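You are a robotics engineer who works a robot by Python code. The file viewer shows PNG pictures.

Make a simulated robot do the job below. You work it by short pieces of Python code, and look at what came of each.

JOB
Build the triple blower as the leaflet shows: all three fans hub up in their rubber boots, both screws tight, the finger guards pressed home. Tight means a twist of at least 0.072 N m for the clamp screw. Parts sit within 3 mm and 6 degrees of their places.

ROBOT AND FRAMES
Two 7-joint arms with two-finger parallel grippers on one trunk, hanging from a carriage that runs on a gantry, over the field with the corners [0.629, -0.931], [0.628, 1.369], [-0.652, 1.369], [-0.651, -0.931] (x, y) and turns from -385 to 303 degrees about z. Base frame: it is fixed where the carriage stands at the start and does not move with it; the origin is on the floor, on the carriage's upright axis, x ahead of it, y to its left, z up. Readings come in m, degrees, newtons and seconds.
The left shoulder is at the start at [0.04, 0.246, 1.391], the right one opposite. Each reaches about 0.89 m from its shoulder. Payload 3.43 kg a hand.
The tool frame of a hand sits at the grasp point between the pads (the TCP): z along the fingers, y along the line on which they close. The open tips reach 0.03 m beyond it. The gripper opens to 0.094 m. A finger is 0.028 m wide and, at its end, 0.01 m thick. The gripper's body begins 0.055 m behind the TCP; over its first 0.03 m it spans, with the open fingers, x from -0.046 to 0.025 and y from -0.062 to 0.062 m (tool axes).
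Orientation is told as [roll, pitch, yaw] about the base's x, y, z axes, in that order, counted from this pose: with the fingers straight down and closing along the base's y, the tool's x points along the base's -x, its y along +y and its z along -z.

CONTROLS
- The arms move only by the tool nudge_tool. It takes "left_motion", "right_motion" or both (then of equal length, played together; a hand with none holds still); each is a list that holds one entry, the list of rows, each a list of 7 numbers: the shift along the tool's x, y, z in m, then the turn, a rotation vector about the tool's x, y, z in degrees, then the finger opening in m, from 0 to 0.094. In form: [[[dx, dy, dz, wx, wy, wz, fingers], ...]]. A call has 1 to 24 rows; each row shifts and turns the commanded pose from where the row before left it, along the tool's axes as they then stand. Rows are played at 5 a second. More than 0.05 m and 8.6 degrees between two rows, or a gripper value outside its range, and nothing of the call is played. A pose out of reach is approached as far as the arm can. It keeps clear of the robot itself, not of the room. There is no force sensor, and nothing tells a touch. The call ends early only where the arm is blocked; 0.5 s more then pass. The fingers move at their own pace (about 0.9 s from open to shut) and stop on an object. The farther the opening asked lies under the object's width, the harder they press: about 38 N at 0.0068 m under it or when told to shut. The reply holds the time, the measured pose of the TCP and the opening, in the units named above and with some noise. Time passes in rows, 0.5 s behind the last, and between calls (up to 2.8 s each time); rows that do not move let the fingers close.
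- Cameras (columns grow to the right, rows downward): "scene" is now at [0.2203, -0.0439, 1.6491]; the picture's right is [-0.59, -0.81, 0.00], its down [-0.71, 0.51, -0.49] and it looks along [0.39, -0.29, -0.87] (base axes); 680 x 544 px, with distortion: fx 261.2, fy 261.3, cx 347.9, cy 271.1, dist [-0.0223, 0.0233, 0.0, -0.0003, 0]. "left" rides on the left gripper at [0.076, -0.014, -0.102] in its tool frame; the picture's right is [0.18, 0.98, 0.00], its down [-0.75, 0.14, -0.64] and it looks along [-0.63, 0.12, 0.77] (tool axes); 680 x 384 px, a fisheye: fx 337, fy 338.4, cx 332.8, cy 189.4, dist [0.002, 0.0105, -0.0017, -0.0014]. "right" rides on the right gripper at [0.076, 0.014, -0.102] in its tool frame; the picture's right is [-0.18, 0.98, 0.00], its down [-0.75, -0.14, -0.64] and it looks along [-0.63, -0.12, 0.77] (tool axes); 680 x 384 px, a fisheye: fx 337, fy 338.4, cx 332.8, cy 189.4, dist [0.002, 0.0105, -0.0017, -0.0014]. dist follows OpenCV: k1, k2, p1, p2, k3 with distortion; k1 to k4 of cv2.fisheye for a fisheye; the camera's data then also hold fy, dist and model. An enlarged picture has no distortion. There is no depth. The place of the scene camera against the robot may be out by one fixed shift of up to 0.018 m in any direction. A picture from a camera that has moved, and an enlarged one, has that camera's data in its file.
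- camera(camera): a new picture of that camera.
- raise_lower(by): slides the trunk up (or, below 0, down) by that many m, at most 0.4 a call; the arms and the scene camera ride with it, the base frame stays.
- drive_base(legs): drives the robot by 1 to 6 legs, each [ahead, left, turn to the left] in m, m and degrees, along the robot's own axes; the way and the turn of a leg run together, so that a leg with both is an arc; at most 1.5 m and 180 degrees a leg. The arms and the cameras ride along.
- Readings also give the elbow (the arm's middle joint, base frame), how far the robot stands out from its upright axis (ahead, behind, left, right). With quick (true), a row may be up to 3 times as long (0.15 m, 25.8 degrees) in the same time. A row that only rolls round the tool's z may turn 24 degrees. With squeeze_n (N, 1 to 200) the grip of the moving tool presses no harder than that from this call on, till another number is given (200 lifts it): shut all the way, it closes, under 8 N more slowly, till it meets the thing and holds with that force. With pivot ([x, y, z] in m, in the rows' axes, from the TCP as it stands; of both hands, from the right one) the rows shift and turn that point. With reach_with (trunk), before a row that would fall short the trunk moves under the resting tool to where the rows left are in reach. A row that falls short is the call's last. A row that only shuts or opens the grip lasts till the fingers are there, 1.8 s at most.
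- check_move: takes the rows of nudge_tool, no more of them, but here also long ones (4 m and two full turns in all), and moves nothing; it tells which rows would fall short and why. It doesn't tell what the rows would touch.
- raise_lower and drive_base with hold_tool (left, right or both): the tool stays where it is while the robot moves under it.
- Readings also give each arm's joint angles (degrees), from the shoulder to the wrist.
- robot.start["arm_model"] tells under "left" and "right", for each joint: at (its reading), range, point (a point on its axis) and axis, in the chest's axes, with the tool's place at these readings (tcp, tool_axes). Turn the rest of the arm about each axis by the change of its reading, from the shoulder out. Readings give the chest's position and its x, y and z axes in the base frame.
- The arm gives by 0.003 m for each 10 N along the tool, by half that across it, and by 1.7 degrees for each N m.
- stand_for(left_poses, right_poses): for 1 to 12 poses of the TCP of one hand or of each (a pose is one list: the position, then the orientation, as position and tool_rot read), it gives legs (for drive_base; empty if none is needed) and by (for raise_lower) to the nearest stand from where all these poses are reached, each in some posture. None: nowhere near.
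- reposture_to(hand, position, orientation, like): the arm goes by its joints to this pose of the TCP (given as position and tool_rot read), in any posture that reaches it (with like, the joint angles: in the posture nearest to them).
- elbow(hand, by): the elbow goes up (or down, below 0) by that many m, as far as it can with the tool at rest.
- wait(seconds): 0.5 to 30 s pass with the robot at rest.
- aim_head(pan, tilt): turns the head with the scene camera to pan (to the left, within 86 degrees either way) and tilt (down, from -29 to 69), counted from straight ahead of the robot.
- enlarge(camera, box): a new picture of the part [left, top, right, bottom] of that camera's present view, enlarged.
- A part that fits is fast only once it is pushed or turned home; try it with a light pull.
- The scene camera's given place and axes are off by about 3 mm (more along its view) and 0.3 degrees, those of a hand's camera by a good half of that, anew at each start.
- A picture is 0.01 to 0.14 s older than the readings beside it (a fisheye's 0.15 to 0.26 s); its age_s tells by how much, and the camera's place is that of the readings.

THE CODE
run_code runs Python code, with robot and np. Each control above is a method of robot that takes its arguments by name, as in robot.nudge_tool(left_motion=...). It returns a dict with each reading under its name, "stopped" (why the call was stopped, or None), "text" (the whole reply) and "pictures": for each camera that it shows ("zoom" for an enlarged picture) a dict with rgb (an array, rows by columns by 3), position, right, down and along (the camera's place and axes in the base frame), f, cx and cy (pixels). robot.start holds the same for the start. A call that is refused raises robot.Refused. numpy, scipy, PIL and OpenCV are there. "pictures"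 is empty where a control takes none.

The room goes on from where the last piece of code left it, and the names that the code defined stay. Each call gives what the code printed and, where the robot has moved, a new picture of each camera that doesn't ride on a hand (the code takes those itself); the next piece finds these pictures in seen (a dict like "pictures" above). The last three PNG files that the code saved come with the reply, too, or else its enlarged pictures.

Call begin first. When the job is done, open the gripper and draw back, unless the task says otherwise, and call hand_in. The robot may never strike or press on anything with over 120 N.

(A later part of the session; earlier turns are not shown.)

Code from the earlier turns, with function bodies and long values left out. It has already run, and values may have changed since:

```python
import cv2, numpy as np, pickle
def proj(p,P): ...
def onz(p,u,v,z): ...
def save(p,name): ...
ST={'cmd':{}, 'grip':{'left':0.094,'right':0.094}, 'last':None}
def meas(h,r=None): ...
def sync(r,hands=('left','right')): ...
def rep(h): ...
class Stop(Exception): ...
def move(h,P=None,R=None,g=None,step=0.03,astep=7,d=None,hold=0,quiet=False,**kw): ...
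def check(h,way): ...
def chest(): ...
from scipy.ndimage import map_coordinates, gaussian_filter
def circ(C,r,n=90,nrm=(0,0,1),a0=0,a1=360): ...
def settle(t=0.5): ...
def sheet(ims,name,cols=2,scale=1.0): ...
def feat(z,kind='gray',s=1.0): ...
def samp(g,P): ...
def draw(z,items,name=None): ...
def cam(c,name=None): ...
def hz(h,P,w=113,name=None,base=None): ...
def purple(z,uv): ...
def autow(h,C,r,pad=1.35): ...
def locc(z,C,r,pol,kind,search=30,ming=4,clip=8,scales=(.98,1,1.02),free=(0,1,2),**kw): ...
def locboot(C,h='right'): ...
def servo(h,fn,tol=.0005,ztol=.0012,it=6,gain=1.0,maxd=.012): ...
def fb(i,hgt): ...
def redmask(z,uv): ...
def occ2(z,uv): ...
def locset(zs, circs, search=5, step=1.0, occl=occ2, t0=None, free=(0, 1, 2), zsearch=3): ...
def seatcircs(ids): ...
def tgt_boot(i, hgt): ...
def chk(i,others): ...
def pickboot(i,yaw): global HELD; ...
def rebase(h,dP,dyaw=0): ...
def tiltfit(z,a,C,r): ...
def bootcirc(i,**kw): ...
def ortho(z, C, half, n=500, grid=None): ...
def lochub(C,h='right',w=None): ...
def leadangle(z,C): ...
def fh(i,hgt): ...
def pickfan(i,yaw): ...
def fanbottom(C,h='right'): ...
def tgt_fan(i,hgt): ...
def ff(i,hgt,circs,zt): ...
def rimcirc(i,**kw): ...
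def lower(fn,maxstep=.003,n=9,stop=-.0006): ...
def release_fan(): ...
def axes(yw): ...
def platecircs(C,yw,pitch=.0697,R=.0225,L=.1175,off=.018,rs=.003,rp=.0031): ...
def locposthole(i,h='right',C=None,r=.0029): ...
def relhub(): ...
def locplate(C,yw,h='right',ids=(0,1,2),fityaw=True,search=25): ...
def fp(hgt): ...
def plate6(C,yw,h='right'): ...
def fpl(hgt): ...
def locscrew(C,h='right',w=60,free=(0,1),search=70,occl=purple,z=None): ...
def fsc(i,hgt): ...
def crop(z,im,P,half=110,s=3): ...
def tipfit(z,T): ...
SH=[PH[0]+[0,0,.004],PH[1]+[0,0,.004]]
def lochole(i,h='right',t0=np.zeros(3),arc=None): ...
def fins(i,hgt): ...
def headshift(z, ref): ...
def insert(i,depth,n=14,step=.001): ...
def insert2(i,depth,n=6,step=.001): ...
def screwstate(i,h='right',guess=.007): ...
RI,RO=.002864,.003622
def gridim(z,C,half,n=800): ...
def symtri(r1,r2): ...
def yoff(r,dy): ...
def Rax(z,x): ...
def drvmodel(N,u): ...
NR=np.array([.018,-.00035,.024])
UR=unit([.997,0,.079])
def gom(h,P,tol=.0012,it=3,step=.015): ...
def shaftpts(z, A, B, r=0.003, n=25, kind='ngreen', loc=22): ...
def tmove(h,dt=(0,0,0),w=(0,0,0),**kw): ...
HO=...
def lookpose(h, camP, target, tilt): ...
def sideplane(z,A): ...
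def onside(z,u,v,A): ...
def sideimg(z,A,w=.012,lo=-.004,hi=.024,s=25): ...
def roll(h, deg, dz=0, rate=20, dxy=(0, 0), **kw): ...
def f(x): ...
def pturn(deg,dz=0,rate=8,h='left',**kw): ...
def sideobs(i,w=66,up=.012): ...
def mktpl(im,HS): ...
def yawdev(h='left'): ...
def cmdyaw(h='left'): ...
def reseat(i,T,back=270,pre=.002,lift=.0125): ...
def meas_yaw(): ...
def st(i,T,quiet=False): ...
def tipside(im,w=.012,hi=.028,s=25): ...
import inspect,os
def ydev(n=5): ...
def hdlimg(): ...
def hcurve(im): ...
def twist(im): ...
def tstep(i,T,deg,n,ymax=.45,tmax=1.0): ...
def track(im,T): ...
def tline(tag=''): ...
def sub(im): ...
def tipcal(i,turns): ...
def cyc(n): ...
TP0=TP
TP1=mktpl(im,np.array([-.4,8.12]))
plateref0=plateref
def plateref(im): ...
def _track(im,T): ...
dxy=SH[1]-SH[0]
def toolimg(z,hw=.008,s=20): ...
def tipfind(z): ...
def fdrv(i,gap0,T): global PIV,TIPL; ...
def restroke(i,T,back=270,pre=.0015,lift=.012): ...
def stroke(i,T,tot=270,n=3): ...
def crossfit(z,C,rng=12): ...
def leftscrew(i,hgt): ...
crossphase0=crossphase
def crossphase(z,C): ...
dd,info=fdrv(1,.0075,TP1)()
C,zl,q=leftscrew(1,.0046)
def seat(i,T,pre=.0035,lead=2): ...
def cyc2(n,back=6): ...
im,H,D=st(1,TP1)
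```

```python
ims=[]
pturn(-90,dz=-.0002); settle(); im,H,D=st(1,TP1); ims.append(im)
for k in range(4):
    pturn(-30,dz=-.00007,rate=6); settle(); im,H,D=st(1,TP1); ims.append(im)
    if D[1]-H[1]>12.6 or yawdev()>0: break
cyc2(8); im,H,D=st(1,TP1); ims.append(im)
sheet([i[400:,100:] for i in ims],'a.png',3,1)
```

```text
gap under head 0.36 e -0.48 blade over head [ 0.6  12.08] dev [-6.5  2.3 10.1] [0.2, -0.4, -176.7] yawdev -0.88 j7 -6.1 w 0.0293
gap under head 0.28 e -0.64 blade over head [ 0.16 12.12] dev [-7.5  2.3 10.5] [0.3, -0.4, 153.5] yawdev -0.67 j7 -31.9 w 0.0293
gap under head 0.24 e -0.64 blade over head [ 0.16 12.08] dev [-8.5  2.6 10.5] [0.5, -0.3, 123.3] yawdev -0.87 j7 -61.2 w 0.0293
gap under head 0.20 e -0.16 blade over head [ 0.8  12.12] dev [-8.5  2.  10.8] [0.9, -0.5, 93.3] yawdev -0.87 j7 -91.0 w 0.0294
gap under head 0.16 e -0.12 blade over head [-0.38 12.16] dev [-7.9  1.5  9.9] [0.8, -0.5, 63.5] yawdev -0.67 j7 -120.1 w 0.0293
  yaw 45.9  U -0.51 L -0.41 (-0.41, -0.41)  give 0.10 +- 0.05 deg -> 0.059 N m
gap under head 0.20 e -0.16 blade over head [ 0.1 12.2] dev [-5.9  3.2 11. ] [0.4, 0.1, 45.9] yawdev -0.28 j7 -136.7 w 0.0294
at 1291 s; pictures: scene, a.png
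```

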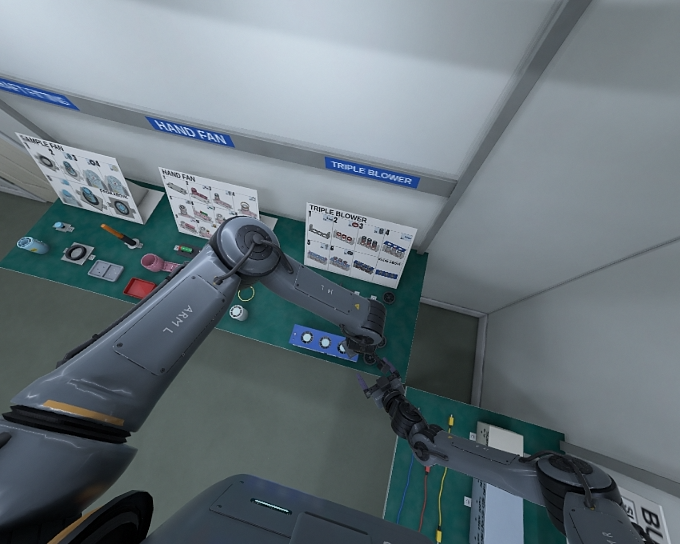

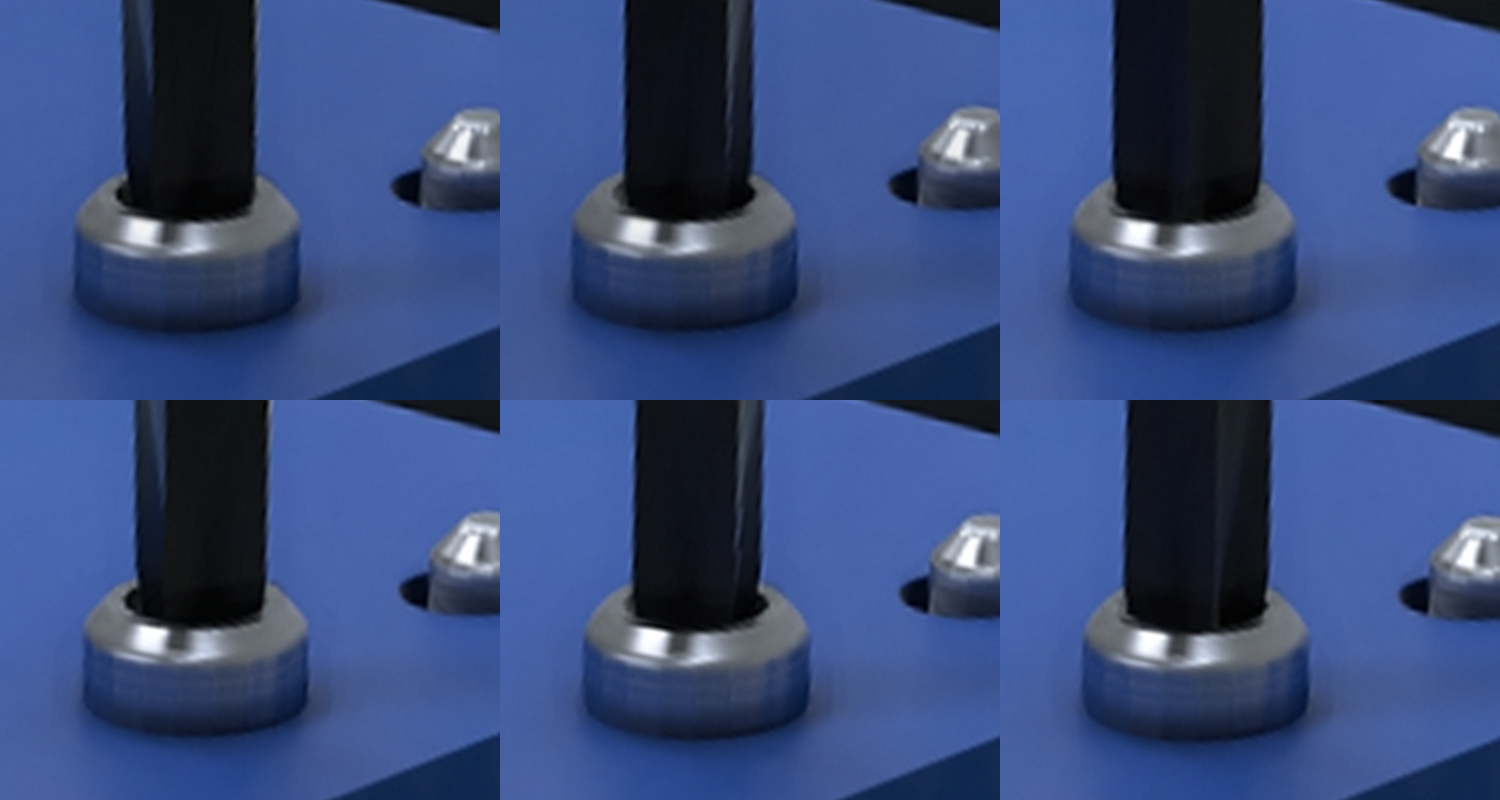

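```python
restroke(1,TP1,pre=.0035); pturn(-8,rate=3); settle(); im,H,D=st(1,TP1)
ims=[]
for k in range(4):
    d=cyc2(10); im,H,D=st(1,TP1); ims.append(im)
    if d>.45 or D[1]-H[1]>12.6: break
sheet([i[400:,100:] for i in ims],'a.png',3,1)
```

```text
servo 0 [-1.75  0.66  0.63] side e 1.87 left e 1.31 fit (np.float64(9.7), np.float64(55.0)) phase [ 9.7 55. ] H [-0.48  3.92] tip [2.03 2.25] sc 4.7
  servo 1 [-0.24 -0.09  1.28] side e 0.02 left e 0.29 fit (np.float64(-31.2), np.float64(76.1)) phase [-31.2  76.1] H [-0.52  3.96] tip [2.03 2.25] sc 3.6
  phase -31.2 error 2.8
  servo 0 [-1.1  -0.25  1.6 ] side e 0.48 left e 0.84 fit (np.float64(-27.5), np.float64(76.5)) phase [-27.5  76.5] H [-0.52  3.96] tip [1.98 2.25] sc 3.0
  servo 1 [ 0.32 -0.8   0.19] side e -0.90 left e -0.56 fit (np.float64(-29.1), np.float64(89.7)) phase [-29.1  89.7] H [-0.52  3.96] tip [1.98 2.2 ] sc 3.5
  servo 2 [-0.    0.21  0.34] side e 0.03 left e 0.44 fit (np.float64(-27.9), np.float64(82.3)) phase [-27.9  82.3] H [-0.56  3.96] tip [1.93 2.2 ] sc 3.8
gap under head 0.16 e -0.52 blade over head [ 0.58 14.2 ] dev [-6.6  2.8  8.3] [-0.1, -0.2, -40.9] yawdev -0.84 j7 113.1 w 0.0293
gap under head 0.20 e -0.60 blade over head [ 0.14 12.04] dev [-7.   2.4 10.9] [0.0, 0.1, -40.9] yawdev -0.84 j7 113.5 w 0.0293
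gap under head 0.16 e -0.48 blade over head [ 0.14 12.  ] dev [-6.6  2.5 12.9] [-0.1, 0.1, -40.9] yawdev -0.84 j7 113.3 w 0.0293
gap under head 0.20 e -0.32 blade over head [ 0.12 12.  ] dev [-6.6  2.1 12.9] [-0.2, 0.2, -48.3] yawdev -0.24 j7 106.8 w 0.0294
  yaw -70.8  U -0.55 L -0.47 (-0.55, -0.39)  give 0.08 +- 0.05 deg -> 0.047 N m
gap under head 0.16 e -0.20 blade over head [ 0.   12.04] dev [-5.5  4.  12. ] [-0.2, 0.0, -70.8] yawdev -0.24 j7 86.9 w 0.0294
  yaw -93.3  U -0.53 L -0.31 (-0.38, -0.24)  give 0.22 +- 0.05 deg -> 0.132 N m
gap under head 0.20 e -0.28 blade over head [ 0.2  12.12] dev [-3.7  5.1 12.2] [-0.1, -0.5, -93.3] yawdev -0.24 j7 67.0 w 0.0293
  yaw -115.6  U -0.54 L -0.23 (-0.29, -0.18)  give 0.31 +- 0.05 deg -> 0.180 N m
gap under head 0.16 e -0.92 blade over head [-0.56 12.2 ] dev [-4.   7.6 11.2] [0.5, -0.7, -115.6] yawdev -0.04 j7 47.1 w 0.0294
  yaw -138.1  U -0.52 L -0.17 (-0.24, -0.11)  give 0.35 +- 0.05 deg -> 0.203 N m
gap under head 0.16 e -0.60 blade over head [-0.04 12.32] dev [-0.6  5.8 11.5] [0.5, -0.7, -138.1] yawdev -0.04 j7 27.1 w 0.0294
at 1441 s; pictures: scene, a.png
```

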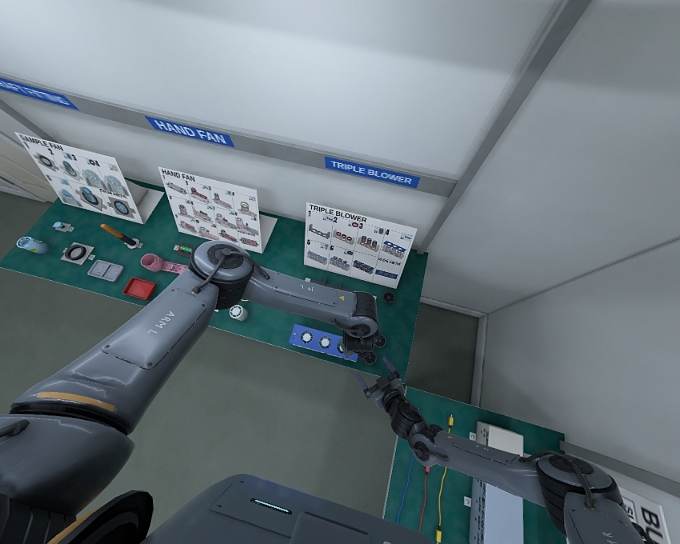

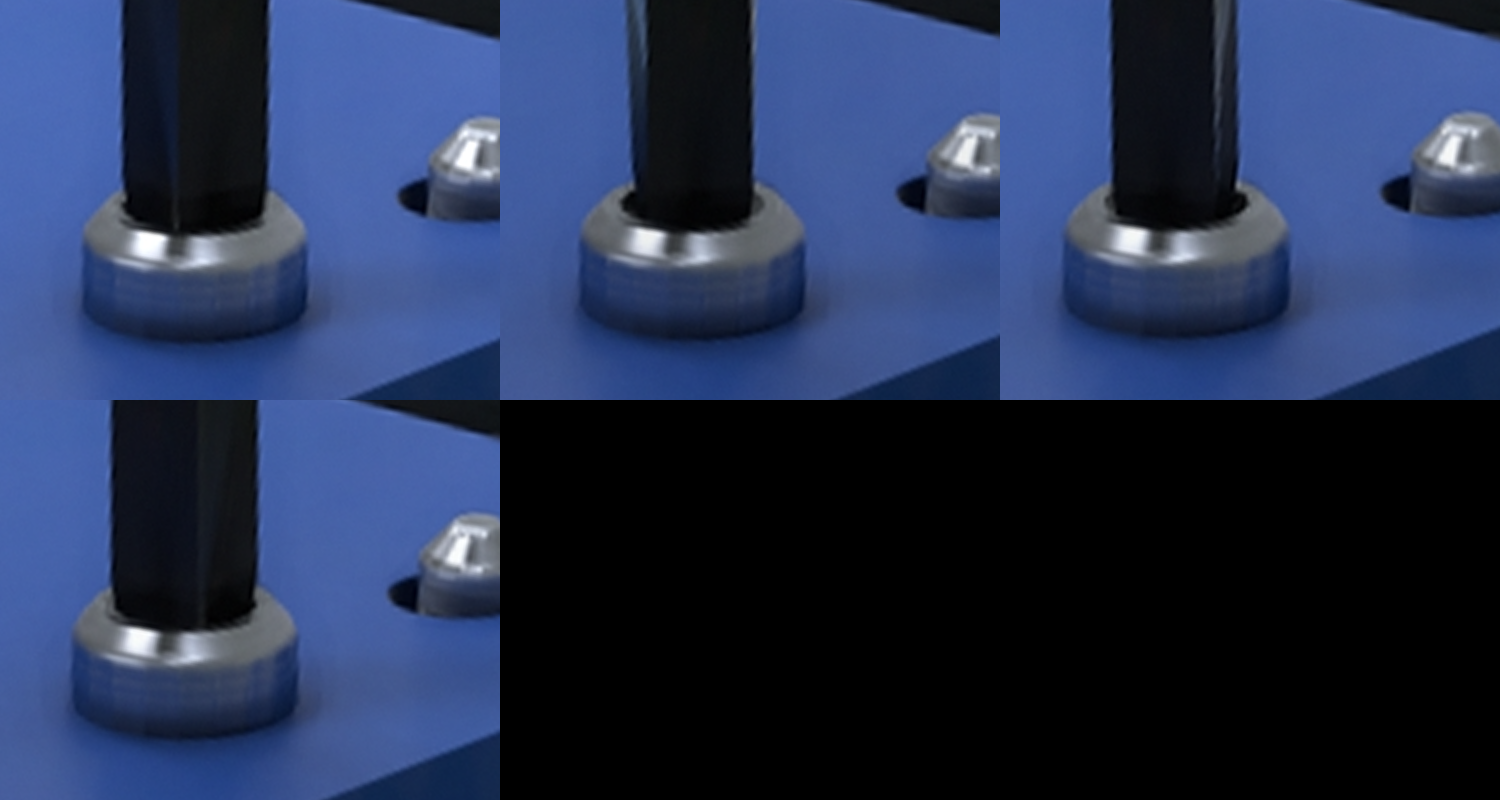

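```python
yend=meas_yaw(); pturn(3); move('left',d=[0,0,.016],step=.003,quiet=True); settle()
move('left',d=[0,0,.008],step=.004,quiet=True); settle(); rep('left')
C,zl,q=leftscrew(1,.0042); print(C,q,'expected about',(yend+10.8+4+45)%90-45, tipfind(zl)[:2])
z,im=sideobs(1)
sheet([im,crop(zl,zl['rgb'],C,110,3)],'a.png',2,.8); save(cam('left'),'b.png')
```

```text
left t1444.9 pos [ 0.5566 -0.451   1.0662] rpy [0.0, 0.0, -135.7] w 0.0293 dev mm [ 0.5 10.1  8. ] deg [ 0.   0.  -0.6] q [  61   10 -109   90  -65  -29   32] 
[ 0.5516 -0.4562  0.8704] (np.float64(-20.3), np.float64(16.3)) expected about -33.3 (array([-0.004 , -0.0009,  0.1802]), np.float64(2.6653155453417052))
at 1445 s; pictures: scene, a.png, b.png
```

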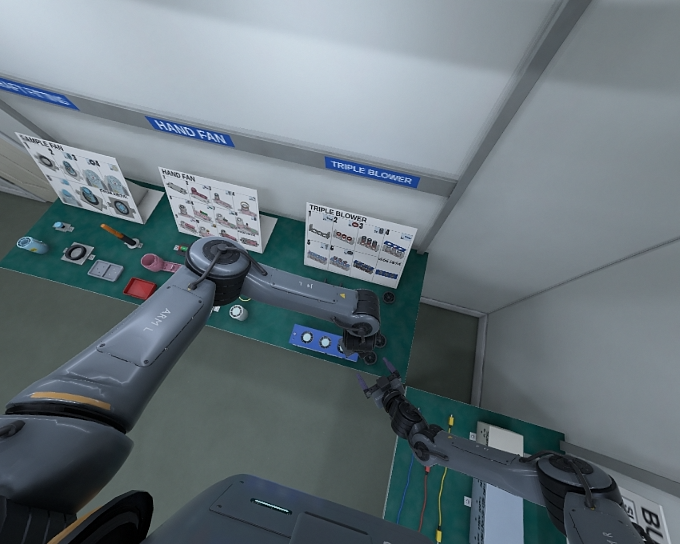

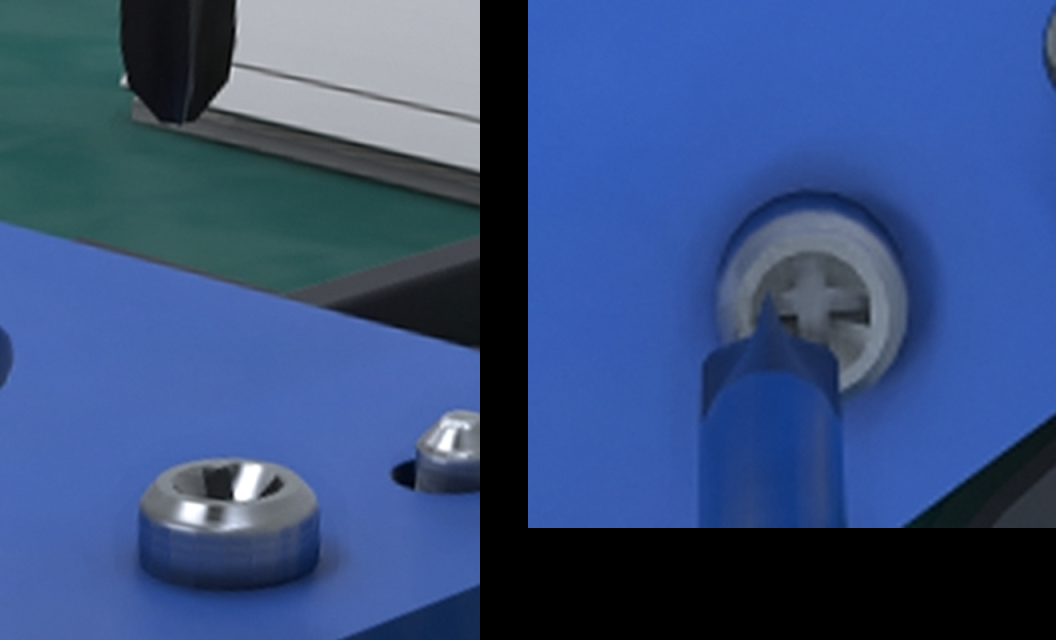

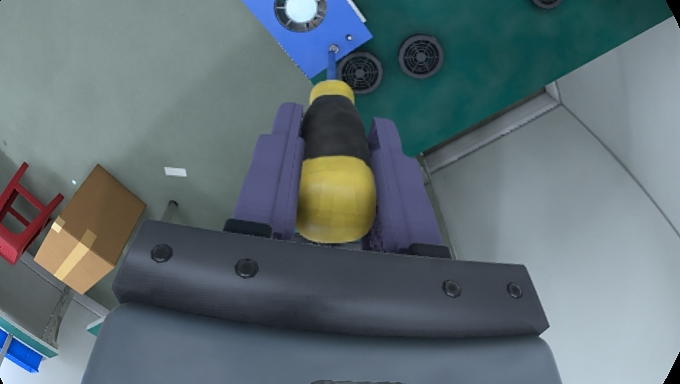

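```python
move('left',d=[0,0,.012],step=.006,quiet=True); pturn(88); settle(); rep('left')
C,zl,q=leftscrew(1,.0042); tl,sc,ti=tipfind(zl); print(C,q,'expected about',(yend+10.8+4+45)%90-45, tl,sc)
sheet([crop(zl,zl['rgb'],C,110,3),ti],'a.png',2,.8)
```

```text
left t1448.7 pos [ 0.5569 -0.4546  1.0774] rpy [0.0, 0.0, -47.8] w 0.0293 dev mm [-1.7  9.3  7.2] deg [ 0.   0.  -0.7] q [ 54  12 -98  90 -73 -35 116] 
[ 0.5507 -0.4567  0.8704] (np.float64(-31.6), np.float64(84.5)) expected about -33.3 [-0.0039 -0.0008  0.1802] 4.803905046237791
at 1449 s; pictures: scene, a.png
```

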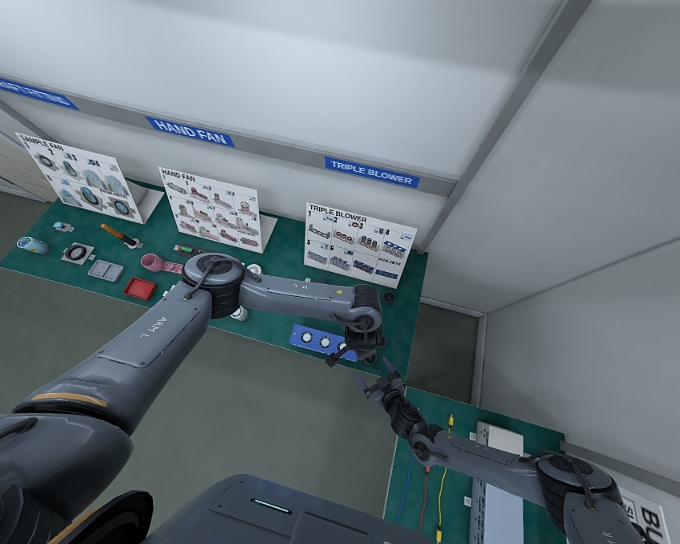

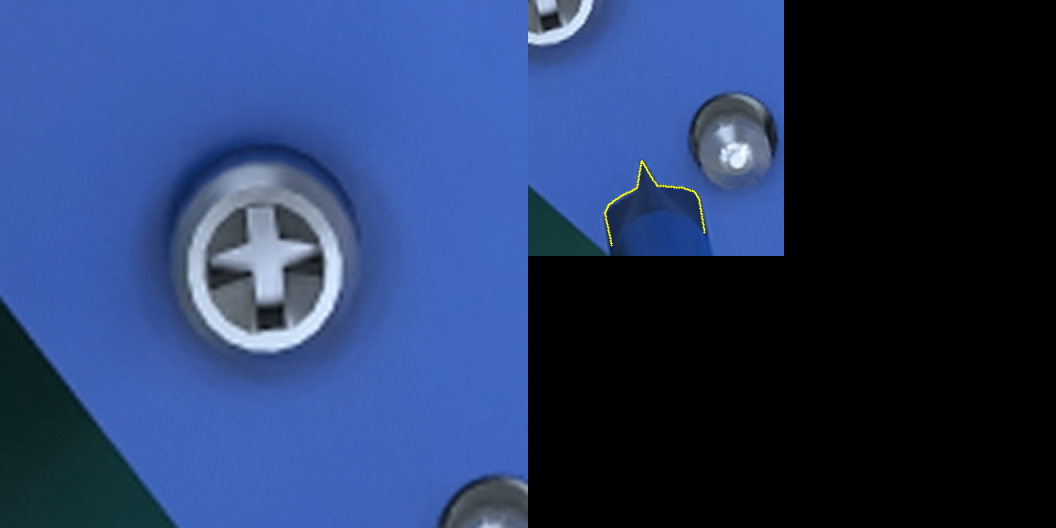

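```python
TIPL=tl.copy(); PIV=tl.copy()
move('left',d=[0,0,.015],step=.008,quiet=True)
move('left',d=-dxy*[1,1,0],step=.02,quiet=True); pturn(-13-meas_yaw()); settle(); rep('left')
move('right',[.45,-.575,.96],step=.02,quiet=True)
move('right',[.44,-.35,.96],step=.03,quiet=True)
move('right',[.475,-.315,.93],step=.015,quiet=True); settle(); rep('right')
plateref1=plateref; plateref=plateref0
C,zl,q=leftscrew(0,.004); print(C,q)
P,R=meas('left'); tip=P+R@TIPL; print(tip)
move('left',d=C+[0,0,.011]-tip,step=.006,quiet=True); settle()
dd,info=fdrv(0,.0075,TP0)(); print(dd*1000,info)
sheet([ST['imgs'][0],ST['imgs'][1],ST['imgs'][2]],'a.png',3,.8)
```

```text
left t1454.2 pos [ 0.5552 -0.2198  1.094 ] rpy [0.0, 0.0, -13.1] w 0.0293 dev mm [ 2.8 10.9  8.8] deg [ 0.   0.  -0.8] q [  58   51 -102  110  -60  -31  129] 
right t1459.1 pos [ 0.4766 -0.3156  0.9303] rpy [-0.1, -44.9, 45.0] w 0.0942 dev mm [ 1.6 -0.6  0.3] deg [-0.1  0.  -0.1] q [  17    1 -108   57   29  -29   48] 
[ 0.547  -0.2221  0.8702] (np.float64(-1.3), np.float64(98.4))
[ 0.5588 -0.2215  0.9138]
[ 1.2332  0.3909 -4.1639] side e -0.78 left e -0.16 fit (np.float64(1.0), np.float64(88.8)) phase [ 1.  88.8] H [-0.3   3.05] tip [-3.72 -0.55] sc 3.8
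at 1461 s; pictures: scene, a.png
```

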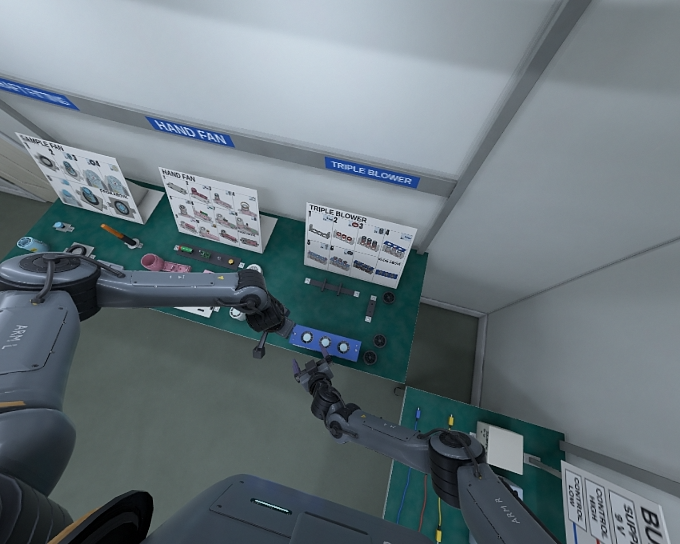

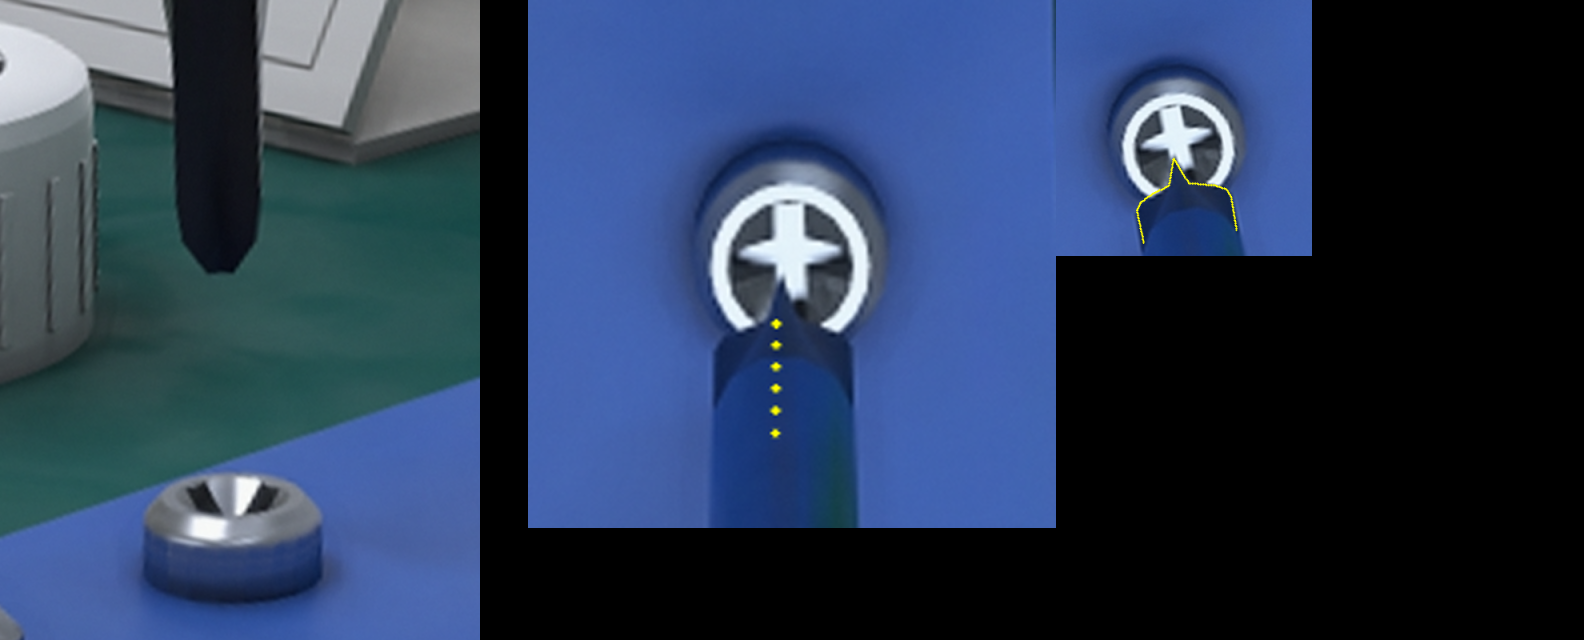

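```python
im,H,D=seat(0,TP0,pre=.0035,lead=1)
for k in range(4):
    pturn(-1.6); print(meas_yaw(),round(yawdev(),2))
d=cyc2(6); im,H,D=st(0,TP0); save(im,'a.png')
```

```text
servo 0 [ 1.23  0.46 -4.26] side e -0.72 left e -0.13 fit (np.float64(0.7), np.float64(88.2)) phase [ 0.7 88.2] H [-0.3   2.93] tip [-3.72 -0.55] sc 3.8
  servo 1 [ 0.33  0.14 -1.02] side e -0.31 left e 0.27 fit (np.float64(0.2), np.float64(84.2)) phase [ 0.2 84.2] H [-0.26  2.93] tip [-3.72 -0.55] sc 3.9
  phase 0.2 error 2.5
  servo 0 [ 0.16  0.05 -0.61] side e -0.21 left e 0.23 fit (np.float64(-1.1), np.float64(86.7)) phase [-1.1 86.7] H [-0.26  2.93] tip [-3.67 -0.5 ] sc 4.2
gap under head -0.22 e -0.38 blade over head [-0.28 12.31] dev [3.7 9.1 7.5] [0.0, -0.2, -9.7] yawdev -0.92 j7 126.5 w 0.0293
gap under head -0.30 e -0.18 blade over head [-0.3  12.23] dev [ 2.2 10.8  8.4] [0.1, -0.3, -9.7] yawdev -0.92 j7 126.6 w 0.0293
gap under head -0.31 e -0.46 blade over head [-0.24 12.19] dev [ 3.   9.9 12. ] [0.1, -0.1, -9.7] yawdev -0.92 j7 126.7 w 0.0293
-11.0 -0.62
-12.6 -0.62
-14.0 -0.42
-15.6 -0.42
  yaw -28.9  U -0.64 L -0.26 (-0.27, -0.25)  give 0.38 +- 0.06 deg -> 0.225 N m
gap under head -0.37 e -0.50 blade over head [-0.84 12.23] dev [ 1.8 10.7 10.2] [-0.3, -0.2, -28.9] yawdev -0.22 j7 108.0 w 0.0294
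at 1489 s; pictures: scene, a.png
```

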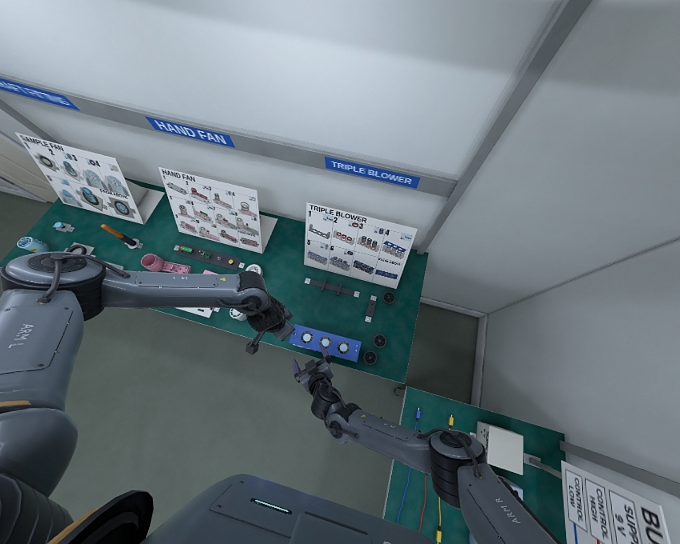

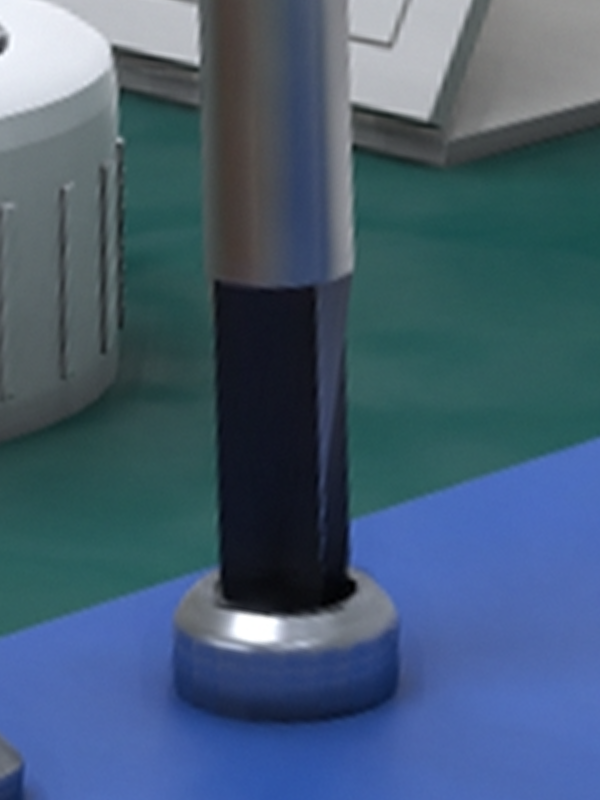

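```python
pturn(3); move('left',d=[0,0,.016],step=.003,quiet=True); move('left',d=[0,0,.02],step=.006,quiet=True); settle()
C,zl,q=leftscrew(0,.004); print(C,q); tl,sc,ti=tipfind(zl); print(tl,sc)
move('left',d=[0,0,.04],step=.01,quiet=True); settle(); rep('left')
print(HO); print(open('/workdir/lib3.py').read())
```

```text
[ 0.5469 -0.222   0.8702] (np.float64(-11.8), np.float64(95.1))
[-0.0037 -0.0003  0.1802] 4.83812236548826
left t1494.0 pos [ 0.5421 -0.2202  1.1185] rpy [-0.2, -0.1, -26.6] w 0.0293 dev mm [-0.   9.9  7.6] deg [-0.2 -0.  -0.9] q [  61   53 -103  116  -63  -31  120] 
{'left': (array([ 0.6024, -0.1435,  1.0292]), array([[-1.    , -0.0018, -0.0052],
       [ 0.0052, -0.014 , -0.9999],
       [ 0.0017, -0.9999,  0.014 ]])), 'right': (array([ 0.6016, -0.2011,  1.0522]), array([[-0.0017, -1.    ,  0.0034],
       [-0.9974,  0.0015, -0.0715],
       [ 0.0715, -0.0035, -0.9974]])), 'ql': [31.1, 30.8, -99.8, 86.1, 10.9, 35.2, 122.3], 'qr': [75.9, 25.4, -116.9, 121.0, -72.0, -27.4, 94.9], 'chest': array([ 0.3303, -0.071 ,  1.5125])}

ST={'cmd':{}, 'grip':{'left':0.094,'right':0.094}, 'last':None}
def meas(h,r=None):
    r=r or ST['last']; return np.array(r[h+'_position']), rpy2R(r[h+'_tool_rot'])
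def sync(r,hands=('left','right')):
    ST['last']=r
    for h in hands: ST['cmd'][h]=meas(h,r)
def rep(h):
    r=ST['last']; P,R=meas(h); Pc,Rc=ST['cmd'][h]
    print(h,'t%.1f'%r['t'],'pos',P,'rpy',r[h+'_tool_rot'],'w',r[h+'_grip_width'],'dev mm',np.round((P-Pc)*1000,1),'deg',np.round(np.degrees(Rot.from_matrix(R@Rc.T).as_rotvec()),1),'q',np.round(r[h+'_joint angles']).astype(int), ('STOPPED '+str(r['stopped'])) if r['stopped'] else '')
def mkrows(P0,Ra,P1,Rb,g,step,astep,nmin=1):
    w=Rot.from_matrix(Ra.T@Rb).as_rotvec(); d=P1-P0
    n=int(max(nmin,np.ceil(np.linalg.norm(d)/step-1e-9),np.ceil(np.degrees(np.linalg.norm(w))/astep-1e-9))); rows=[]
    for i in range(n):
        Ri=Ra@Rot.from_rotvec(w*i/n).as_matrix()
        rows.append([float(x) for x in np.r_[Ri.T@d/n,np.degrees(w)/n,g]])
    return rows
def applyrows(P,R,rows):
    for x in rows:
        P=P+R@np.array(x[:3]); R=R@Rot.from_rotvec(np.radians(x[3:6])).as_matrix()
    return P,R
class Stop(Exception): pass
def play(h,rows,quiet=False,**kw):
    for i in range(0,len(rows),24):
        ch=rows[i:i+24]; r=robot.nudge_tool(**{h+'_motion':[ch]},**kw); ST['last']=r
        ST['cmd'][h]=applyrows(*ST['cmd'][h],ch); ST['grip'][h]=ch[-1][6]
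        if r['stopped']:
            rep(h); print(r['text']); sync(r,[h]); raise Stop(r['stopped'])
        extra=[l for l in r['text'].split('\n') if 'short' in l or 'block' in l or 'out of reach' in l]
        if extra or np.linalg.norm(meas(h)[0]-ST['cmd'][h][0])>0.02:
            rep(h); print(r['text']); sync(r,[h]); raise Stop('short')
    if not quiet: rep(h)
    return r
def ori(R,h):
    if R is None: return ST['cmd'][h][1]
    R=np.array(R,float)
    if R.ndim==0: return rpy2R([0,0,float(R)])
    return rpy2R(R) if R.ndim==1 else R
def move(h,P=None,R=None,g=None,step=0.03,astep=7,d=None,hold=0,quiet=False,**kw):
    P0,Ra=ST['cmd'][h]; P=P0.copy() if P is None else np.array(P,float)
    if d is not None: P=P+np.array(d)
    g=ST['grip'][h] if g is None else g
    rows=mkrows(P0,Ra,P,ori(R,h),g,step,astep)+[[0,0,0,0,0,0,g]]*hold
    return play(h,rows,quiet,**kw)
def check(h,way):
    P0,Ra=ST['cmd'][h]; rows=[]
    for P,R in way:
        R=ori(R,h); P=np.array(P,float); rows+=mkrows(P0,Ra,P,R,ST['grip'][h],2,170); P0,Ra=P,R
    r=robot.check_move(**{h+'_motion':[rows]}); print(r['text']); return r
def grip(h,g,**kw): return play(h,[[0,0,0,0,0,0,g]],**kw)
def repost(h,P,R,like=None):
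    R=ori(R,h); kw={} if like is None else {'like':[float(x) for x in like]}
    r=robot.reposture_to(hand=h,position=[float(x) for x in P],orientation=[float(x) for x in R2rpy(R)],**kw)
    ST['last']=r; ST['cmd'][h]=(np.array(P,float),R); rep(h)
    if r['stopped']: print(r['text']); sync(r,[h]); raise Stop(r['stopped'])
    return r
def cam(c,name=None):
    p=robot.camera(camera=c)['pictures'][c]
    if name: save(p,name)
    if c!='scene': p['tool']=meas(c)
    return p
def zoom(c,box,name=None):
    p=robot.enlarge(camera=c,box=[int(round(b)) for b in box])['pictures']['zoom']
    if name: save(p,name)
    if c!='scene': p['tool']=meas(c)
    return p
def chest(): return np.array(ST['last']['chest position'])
at 1494 s; pictures: scene, 3202_zoom.png
```

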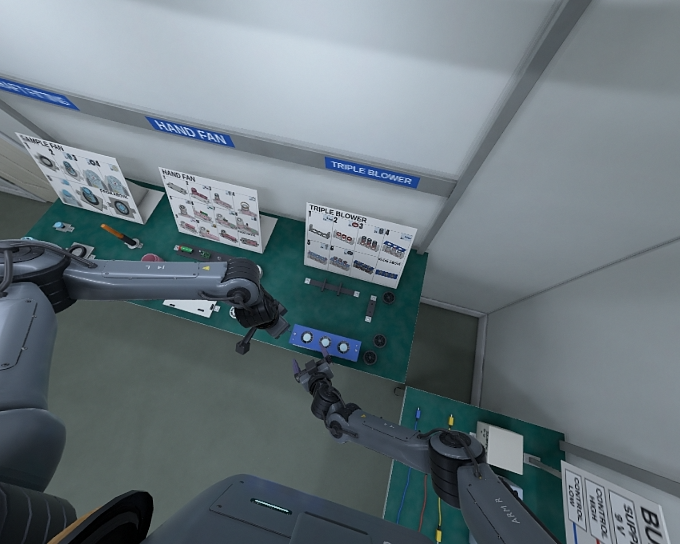

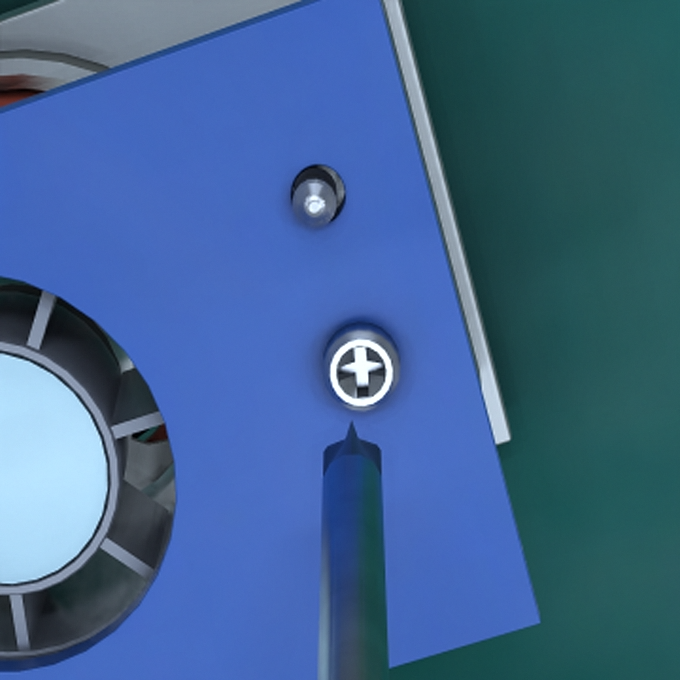

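```python
sync(ST['last'],['left'])
move('right',[.44,-.38,.98],step=.02,quiet=True)
check('right',[([.46,-.50,1.05],[0,-25,65]),([.50,-.62,1.12],90)])
move('right',[.46,-.50,1.05],[0,-25,65],quiet=True); move('right',[.50,-.62,1.12],90)
move('left',[.535,-.27,1.13],-5)
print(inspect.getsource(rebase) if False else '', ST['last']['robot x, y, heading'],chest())
```

```text
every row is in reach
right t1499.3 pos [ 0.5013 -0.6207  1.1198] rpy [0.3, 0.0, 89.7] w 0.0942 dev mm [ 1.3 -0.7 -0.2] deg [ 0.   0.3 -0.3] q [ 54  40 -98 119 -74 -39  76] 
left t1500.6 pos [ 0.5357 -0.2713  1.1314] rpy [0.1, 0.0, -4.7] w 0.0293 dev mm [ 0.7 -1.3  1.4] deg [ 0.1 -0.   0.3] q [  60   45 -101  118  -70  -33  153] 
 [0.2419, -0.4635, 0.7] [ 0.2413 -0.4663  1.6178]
at 1501 s; pictures: scene
```

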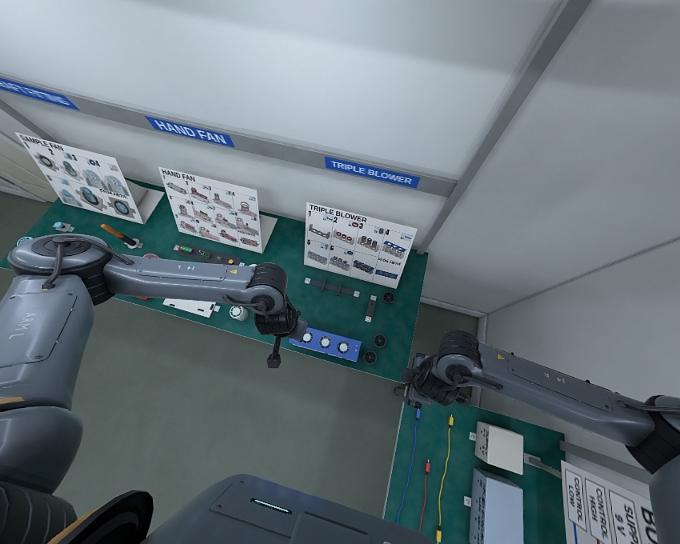

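```python
r=robot.drive_base(legs=[[.093,.394,-.7]]); print(r['stopped']); sync(r); settle(); sync(ST['last']); print(chest(),ST['last']['robot x, y, heading']); rep('left'); rep('right')
move('right',[.60,-.47,1.15],90)
check('left',[([.61,0,1.13],[-50,0,0]),(HO['left'][0]+[0,.03,.105],HO['left'][1])])
```

```text
None
[ 0.333  -0.0721  1.6193] [0.334, -0.0753, -0.0]
left t1503.8 pos [0.6314 0.1181 1.1298] rpy [0.2, 0.1, -5.6] w 0.0293 dev mm [0. 0. 0.] deg [0. 0. 0.] q [  60   45 -101  118  -70  -33  153] 
right t1503.8 pos [ 0.5929 -0.2301  1.1205] rpy [0.3, -0.1, 89.1] w 0.0942 dev mm [0. 0. 0.] deg [0. 0. 0.] q [ 54  40 -98 119 -74 -39  76] 
right t1506.6 pos [ 0.6002 -0.4699  1.1491] rpy [0.3, 0.0, 90.0] w 0.0942 dev mm [ 0.2  0.1 -0.9] deg [0.  0.3 0. ] q [ 57  82 -98 121 -56 -23  32] 
every row is in reach
at 1507 s; pictures: scene
```

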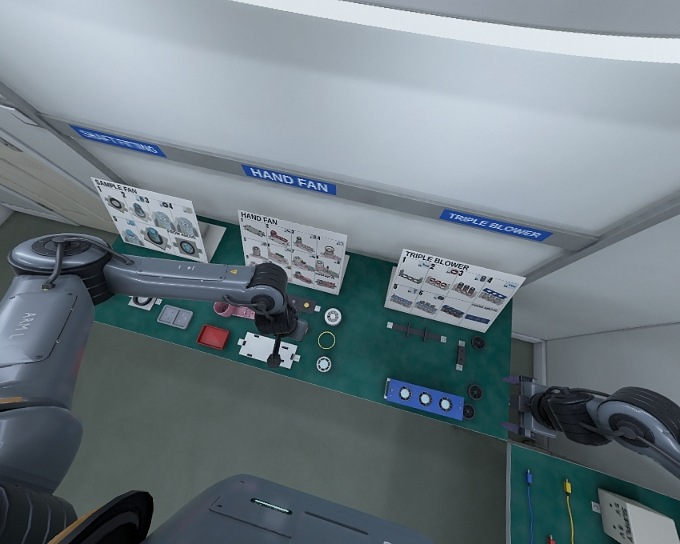

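```python
move('left',[.61,0,1.13],[-50,0,0],step=.02,astep=6)
move('left',HO['left'][0]+[0,0,.106],HO['left'][1],step=.02,astep=6)
r=robot.raise_lower(by=-.106); sync(r); settle(); sync(ST['last']); print(r['stopped'],chest()); rep('left'); rep('right')
print(HO['ql'])
save(cam('left'),'a.png')
```

```text
left t1508.8 pos [0.6104 0.0007 1.1324] rpy [-50.0, -0.3, 0.3] w 0.0293 dev mm [0.4 0.7 2.4] deg [ 0.  -0.3  0.3] q [ 40  55 -94 113 -20  -2 122] 
left t1511.5 pos [ 0.6023 -0.1442  1.1381] rpy [-90.9, -0.2, -0.2] w 0.0293 dev mm [-0.1 -0.7  2.9] deg [-0.1 -0.3  0.1] q [ 25  32 -90  87   0  35 115] 
None [ 0.3327 -0.0723  1.5121]
left t1513.9 pos [ 0.6031 -0.1427  1.0326] rpy [-90.9, -0.2, -0.2] w 0.0293 dev mm [0. 0. 0.] deg [0. 0. 0.] q [ 26  32 -91  87   2  35 116] 
right t1513.9 pos [ 0.5993 -0.4711  1.0441] rpy [0.2, 0.0, 90.0] w 0.0942 dev mm [0. 0. 0.] deg [0. 0. 0.] q [ 58  82 -99 120 -56 -23  32] 
[31.1, 30.8, -99.8, 86.1, 10.9, 35.2, 122.3]
at 1514 s; pictures: scene, a.png
```

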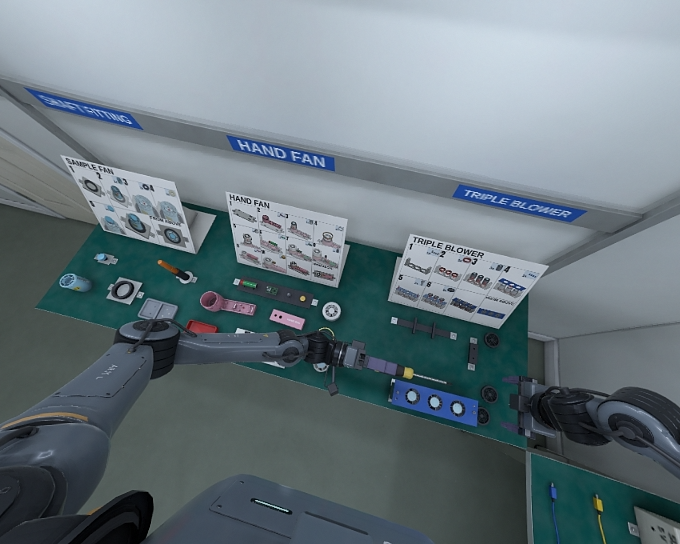

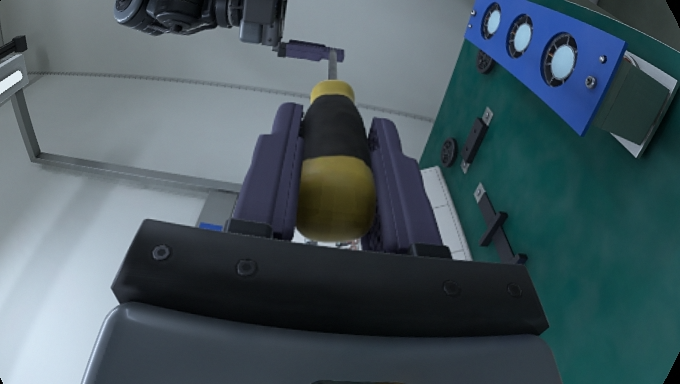

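```python
off=meas('left')[0]-HO['left'][0]; print(off)
move('right',[.60,-.47,1.112],g=.05,quiet=True)
move('right',HO['right'][0]+off+[0,0,.055],HO['right'][1],step=.02); settle()
Pl,Rl=meas('left'); Pr,Rr=meas('right')
ax=np.array([Pl+Rl@(TIPL*t) for t in np.linspace(0,1,19)])
Pt=HO['right'][0]+off; neck=Pt+HO['right'][1]@NR
pad=np.array([Pt+HO['right'][1]@np.array([x,y,zz]) for x in (-.014,.014) for y in (-.025,.025) for zz in (0,.03)])
z=hz('right',neck,260); save(draw(z,[ax,neck[None],pad]),'a.png')
z=hz('left',neck+[0,0,.025],300); save(draw(z,[ax,neck[None],pad]),'b.png')
zs=robot.enlarge(camera='scene',box=[330,310,470,430])['pictures']['zoom']; save(zs,'c.png')
print('neck in left tool',Rl.T@(neck-Pl))
```

```text
[0.0007 0.0008 0.0034]
right t1518.4 pos [ 0.6019 -0.1998  1.1095] rpy [-0.6, 4.1, 89.8] w 0.0502 dev mm [-0.4  0.5 -1.1] deg [-0.  -0.4 -0.1] q [  89   23 -120  130  -71  -20  106] 
neck in left tool [0.0001 0.0008 0.0773]
at 1519 s; pictures: scene, a.png, b.png, c.png
```

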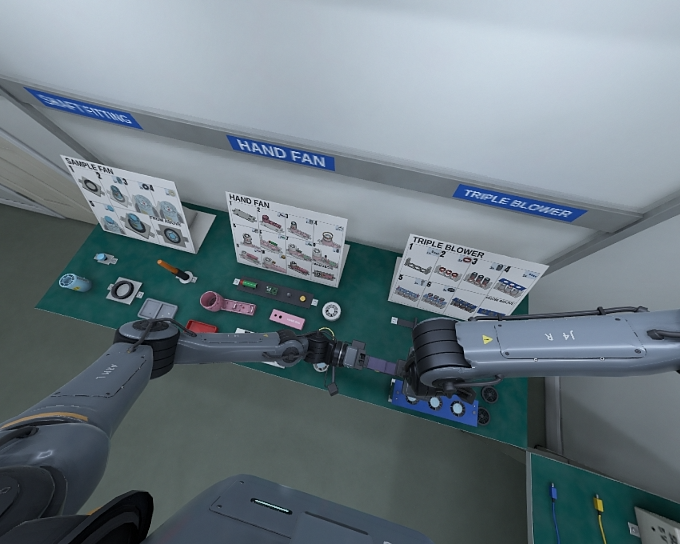

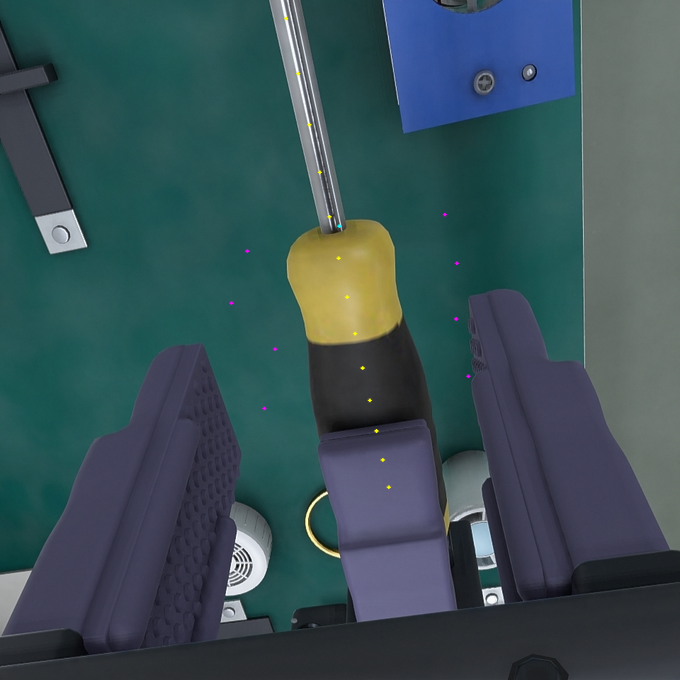

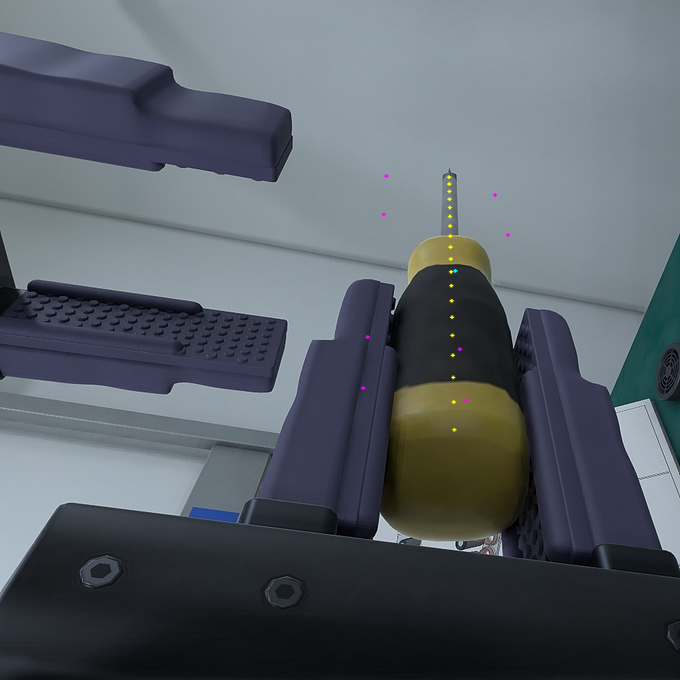

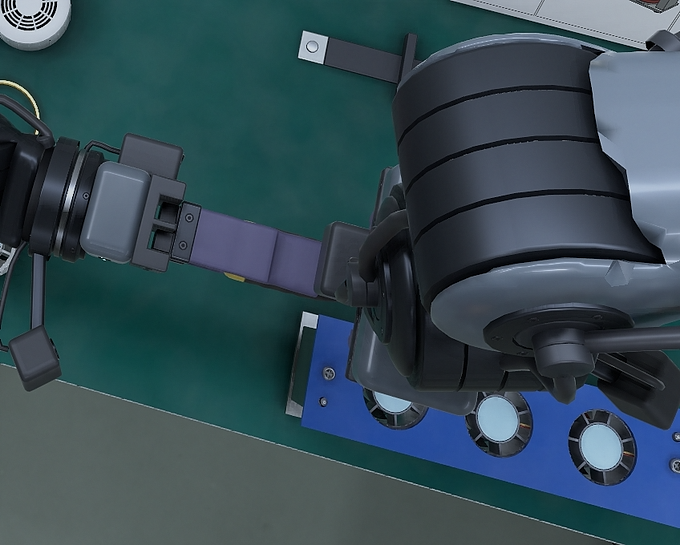

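```python
Pt=HO['right'][0]+off+[.0014,0,0]
move('right',Pt+[0,0,.02],step=.012,quiet=True); move('right',Pt,step=.007,quiet=True); settle(); gom('right',Pt); rep('right')
Pl,Rl=meas('left'); Pr,Rr=meas('right')
ax=np.array([Pr+Rr@(NR+UR*t) for t in np.arange(-.06,.11,.01)])
z=hz('right',Pr+Rr@NR,260); save(draw(z,[ax,(Pr+Rr@NR)[None]]),'a.png')
z=hz('left',Pr+Rr@NR,260); save(draw(z,[ax,(Pr+Rr@NR)[None]]),'b.png')
```

```text
right t1522.3 pos [ 0.6038 -0.2005  1.0563] rpy [-0.6, 4.1, 89.8] w 0.0502 dev mm [ 1.2 -0.2  1.4] deg [-0.  -0.4 -0.1] q [  82   22 -124  122  -66  -25   98]
at 1522 s; pictures: scene, a.png, b.png
```

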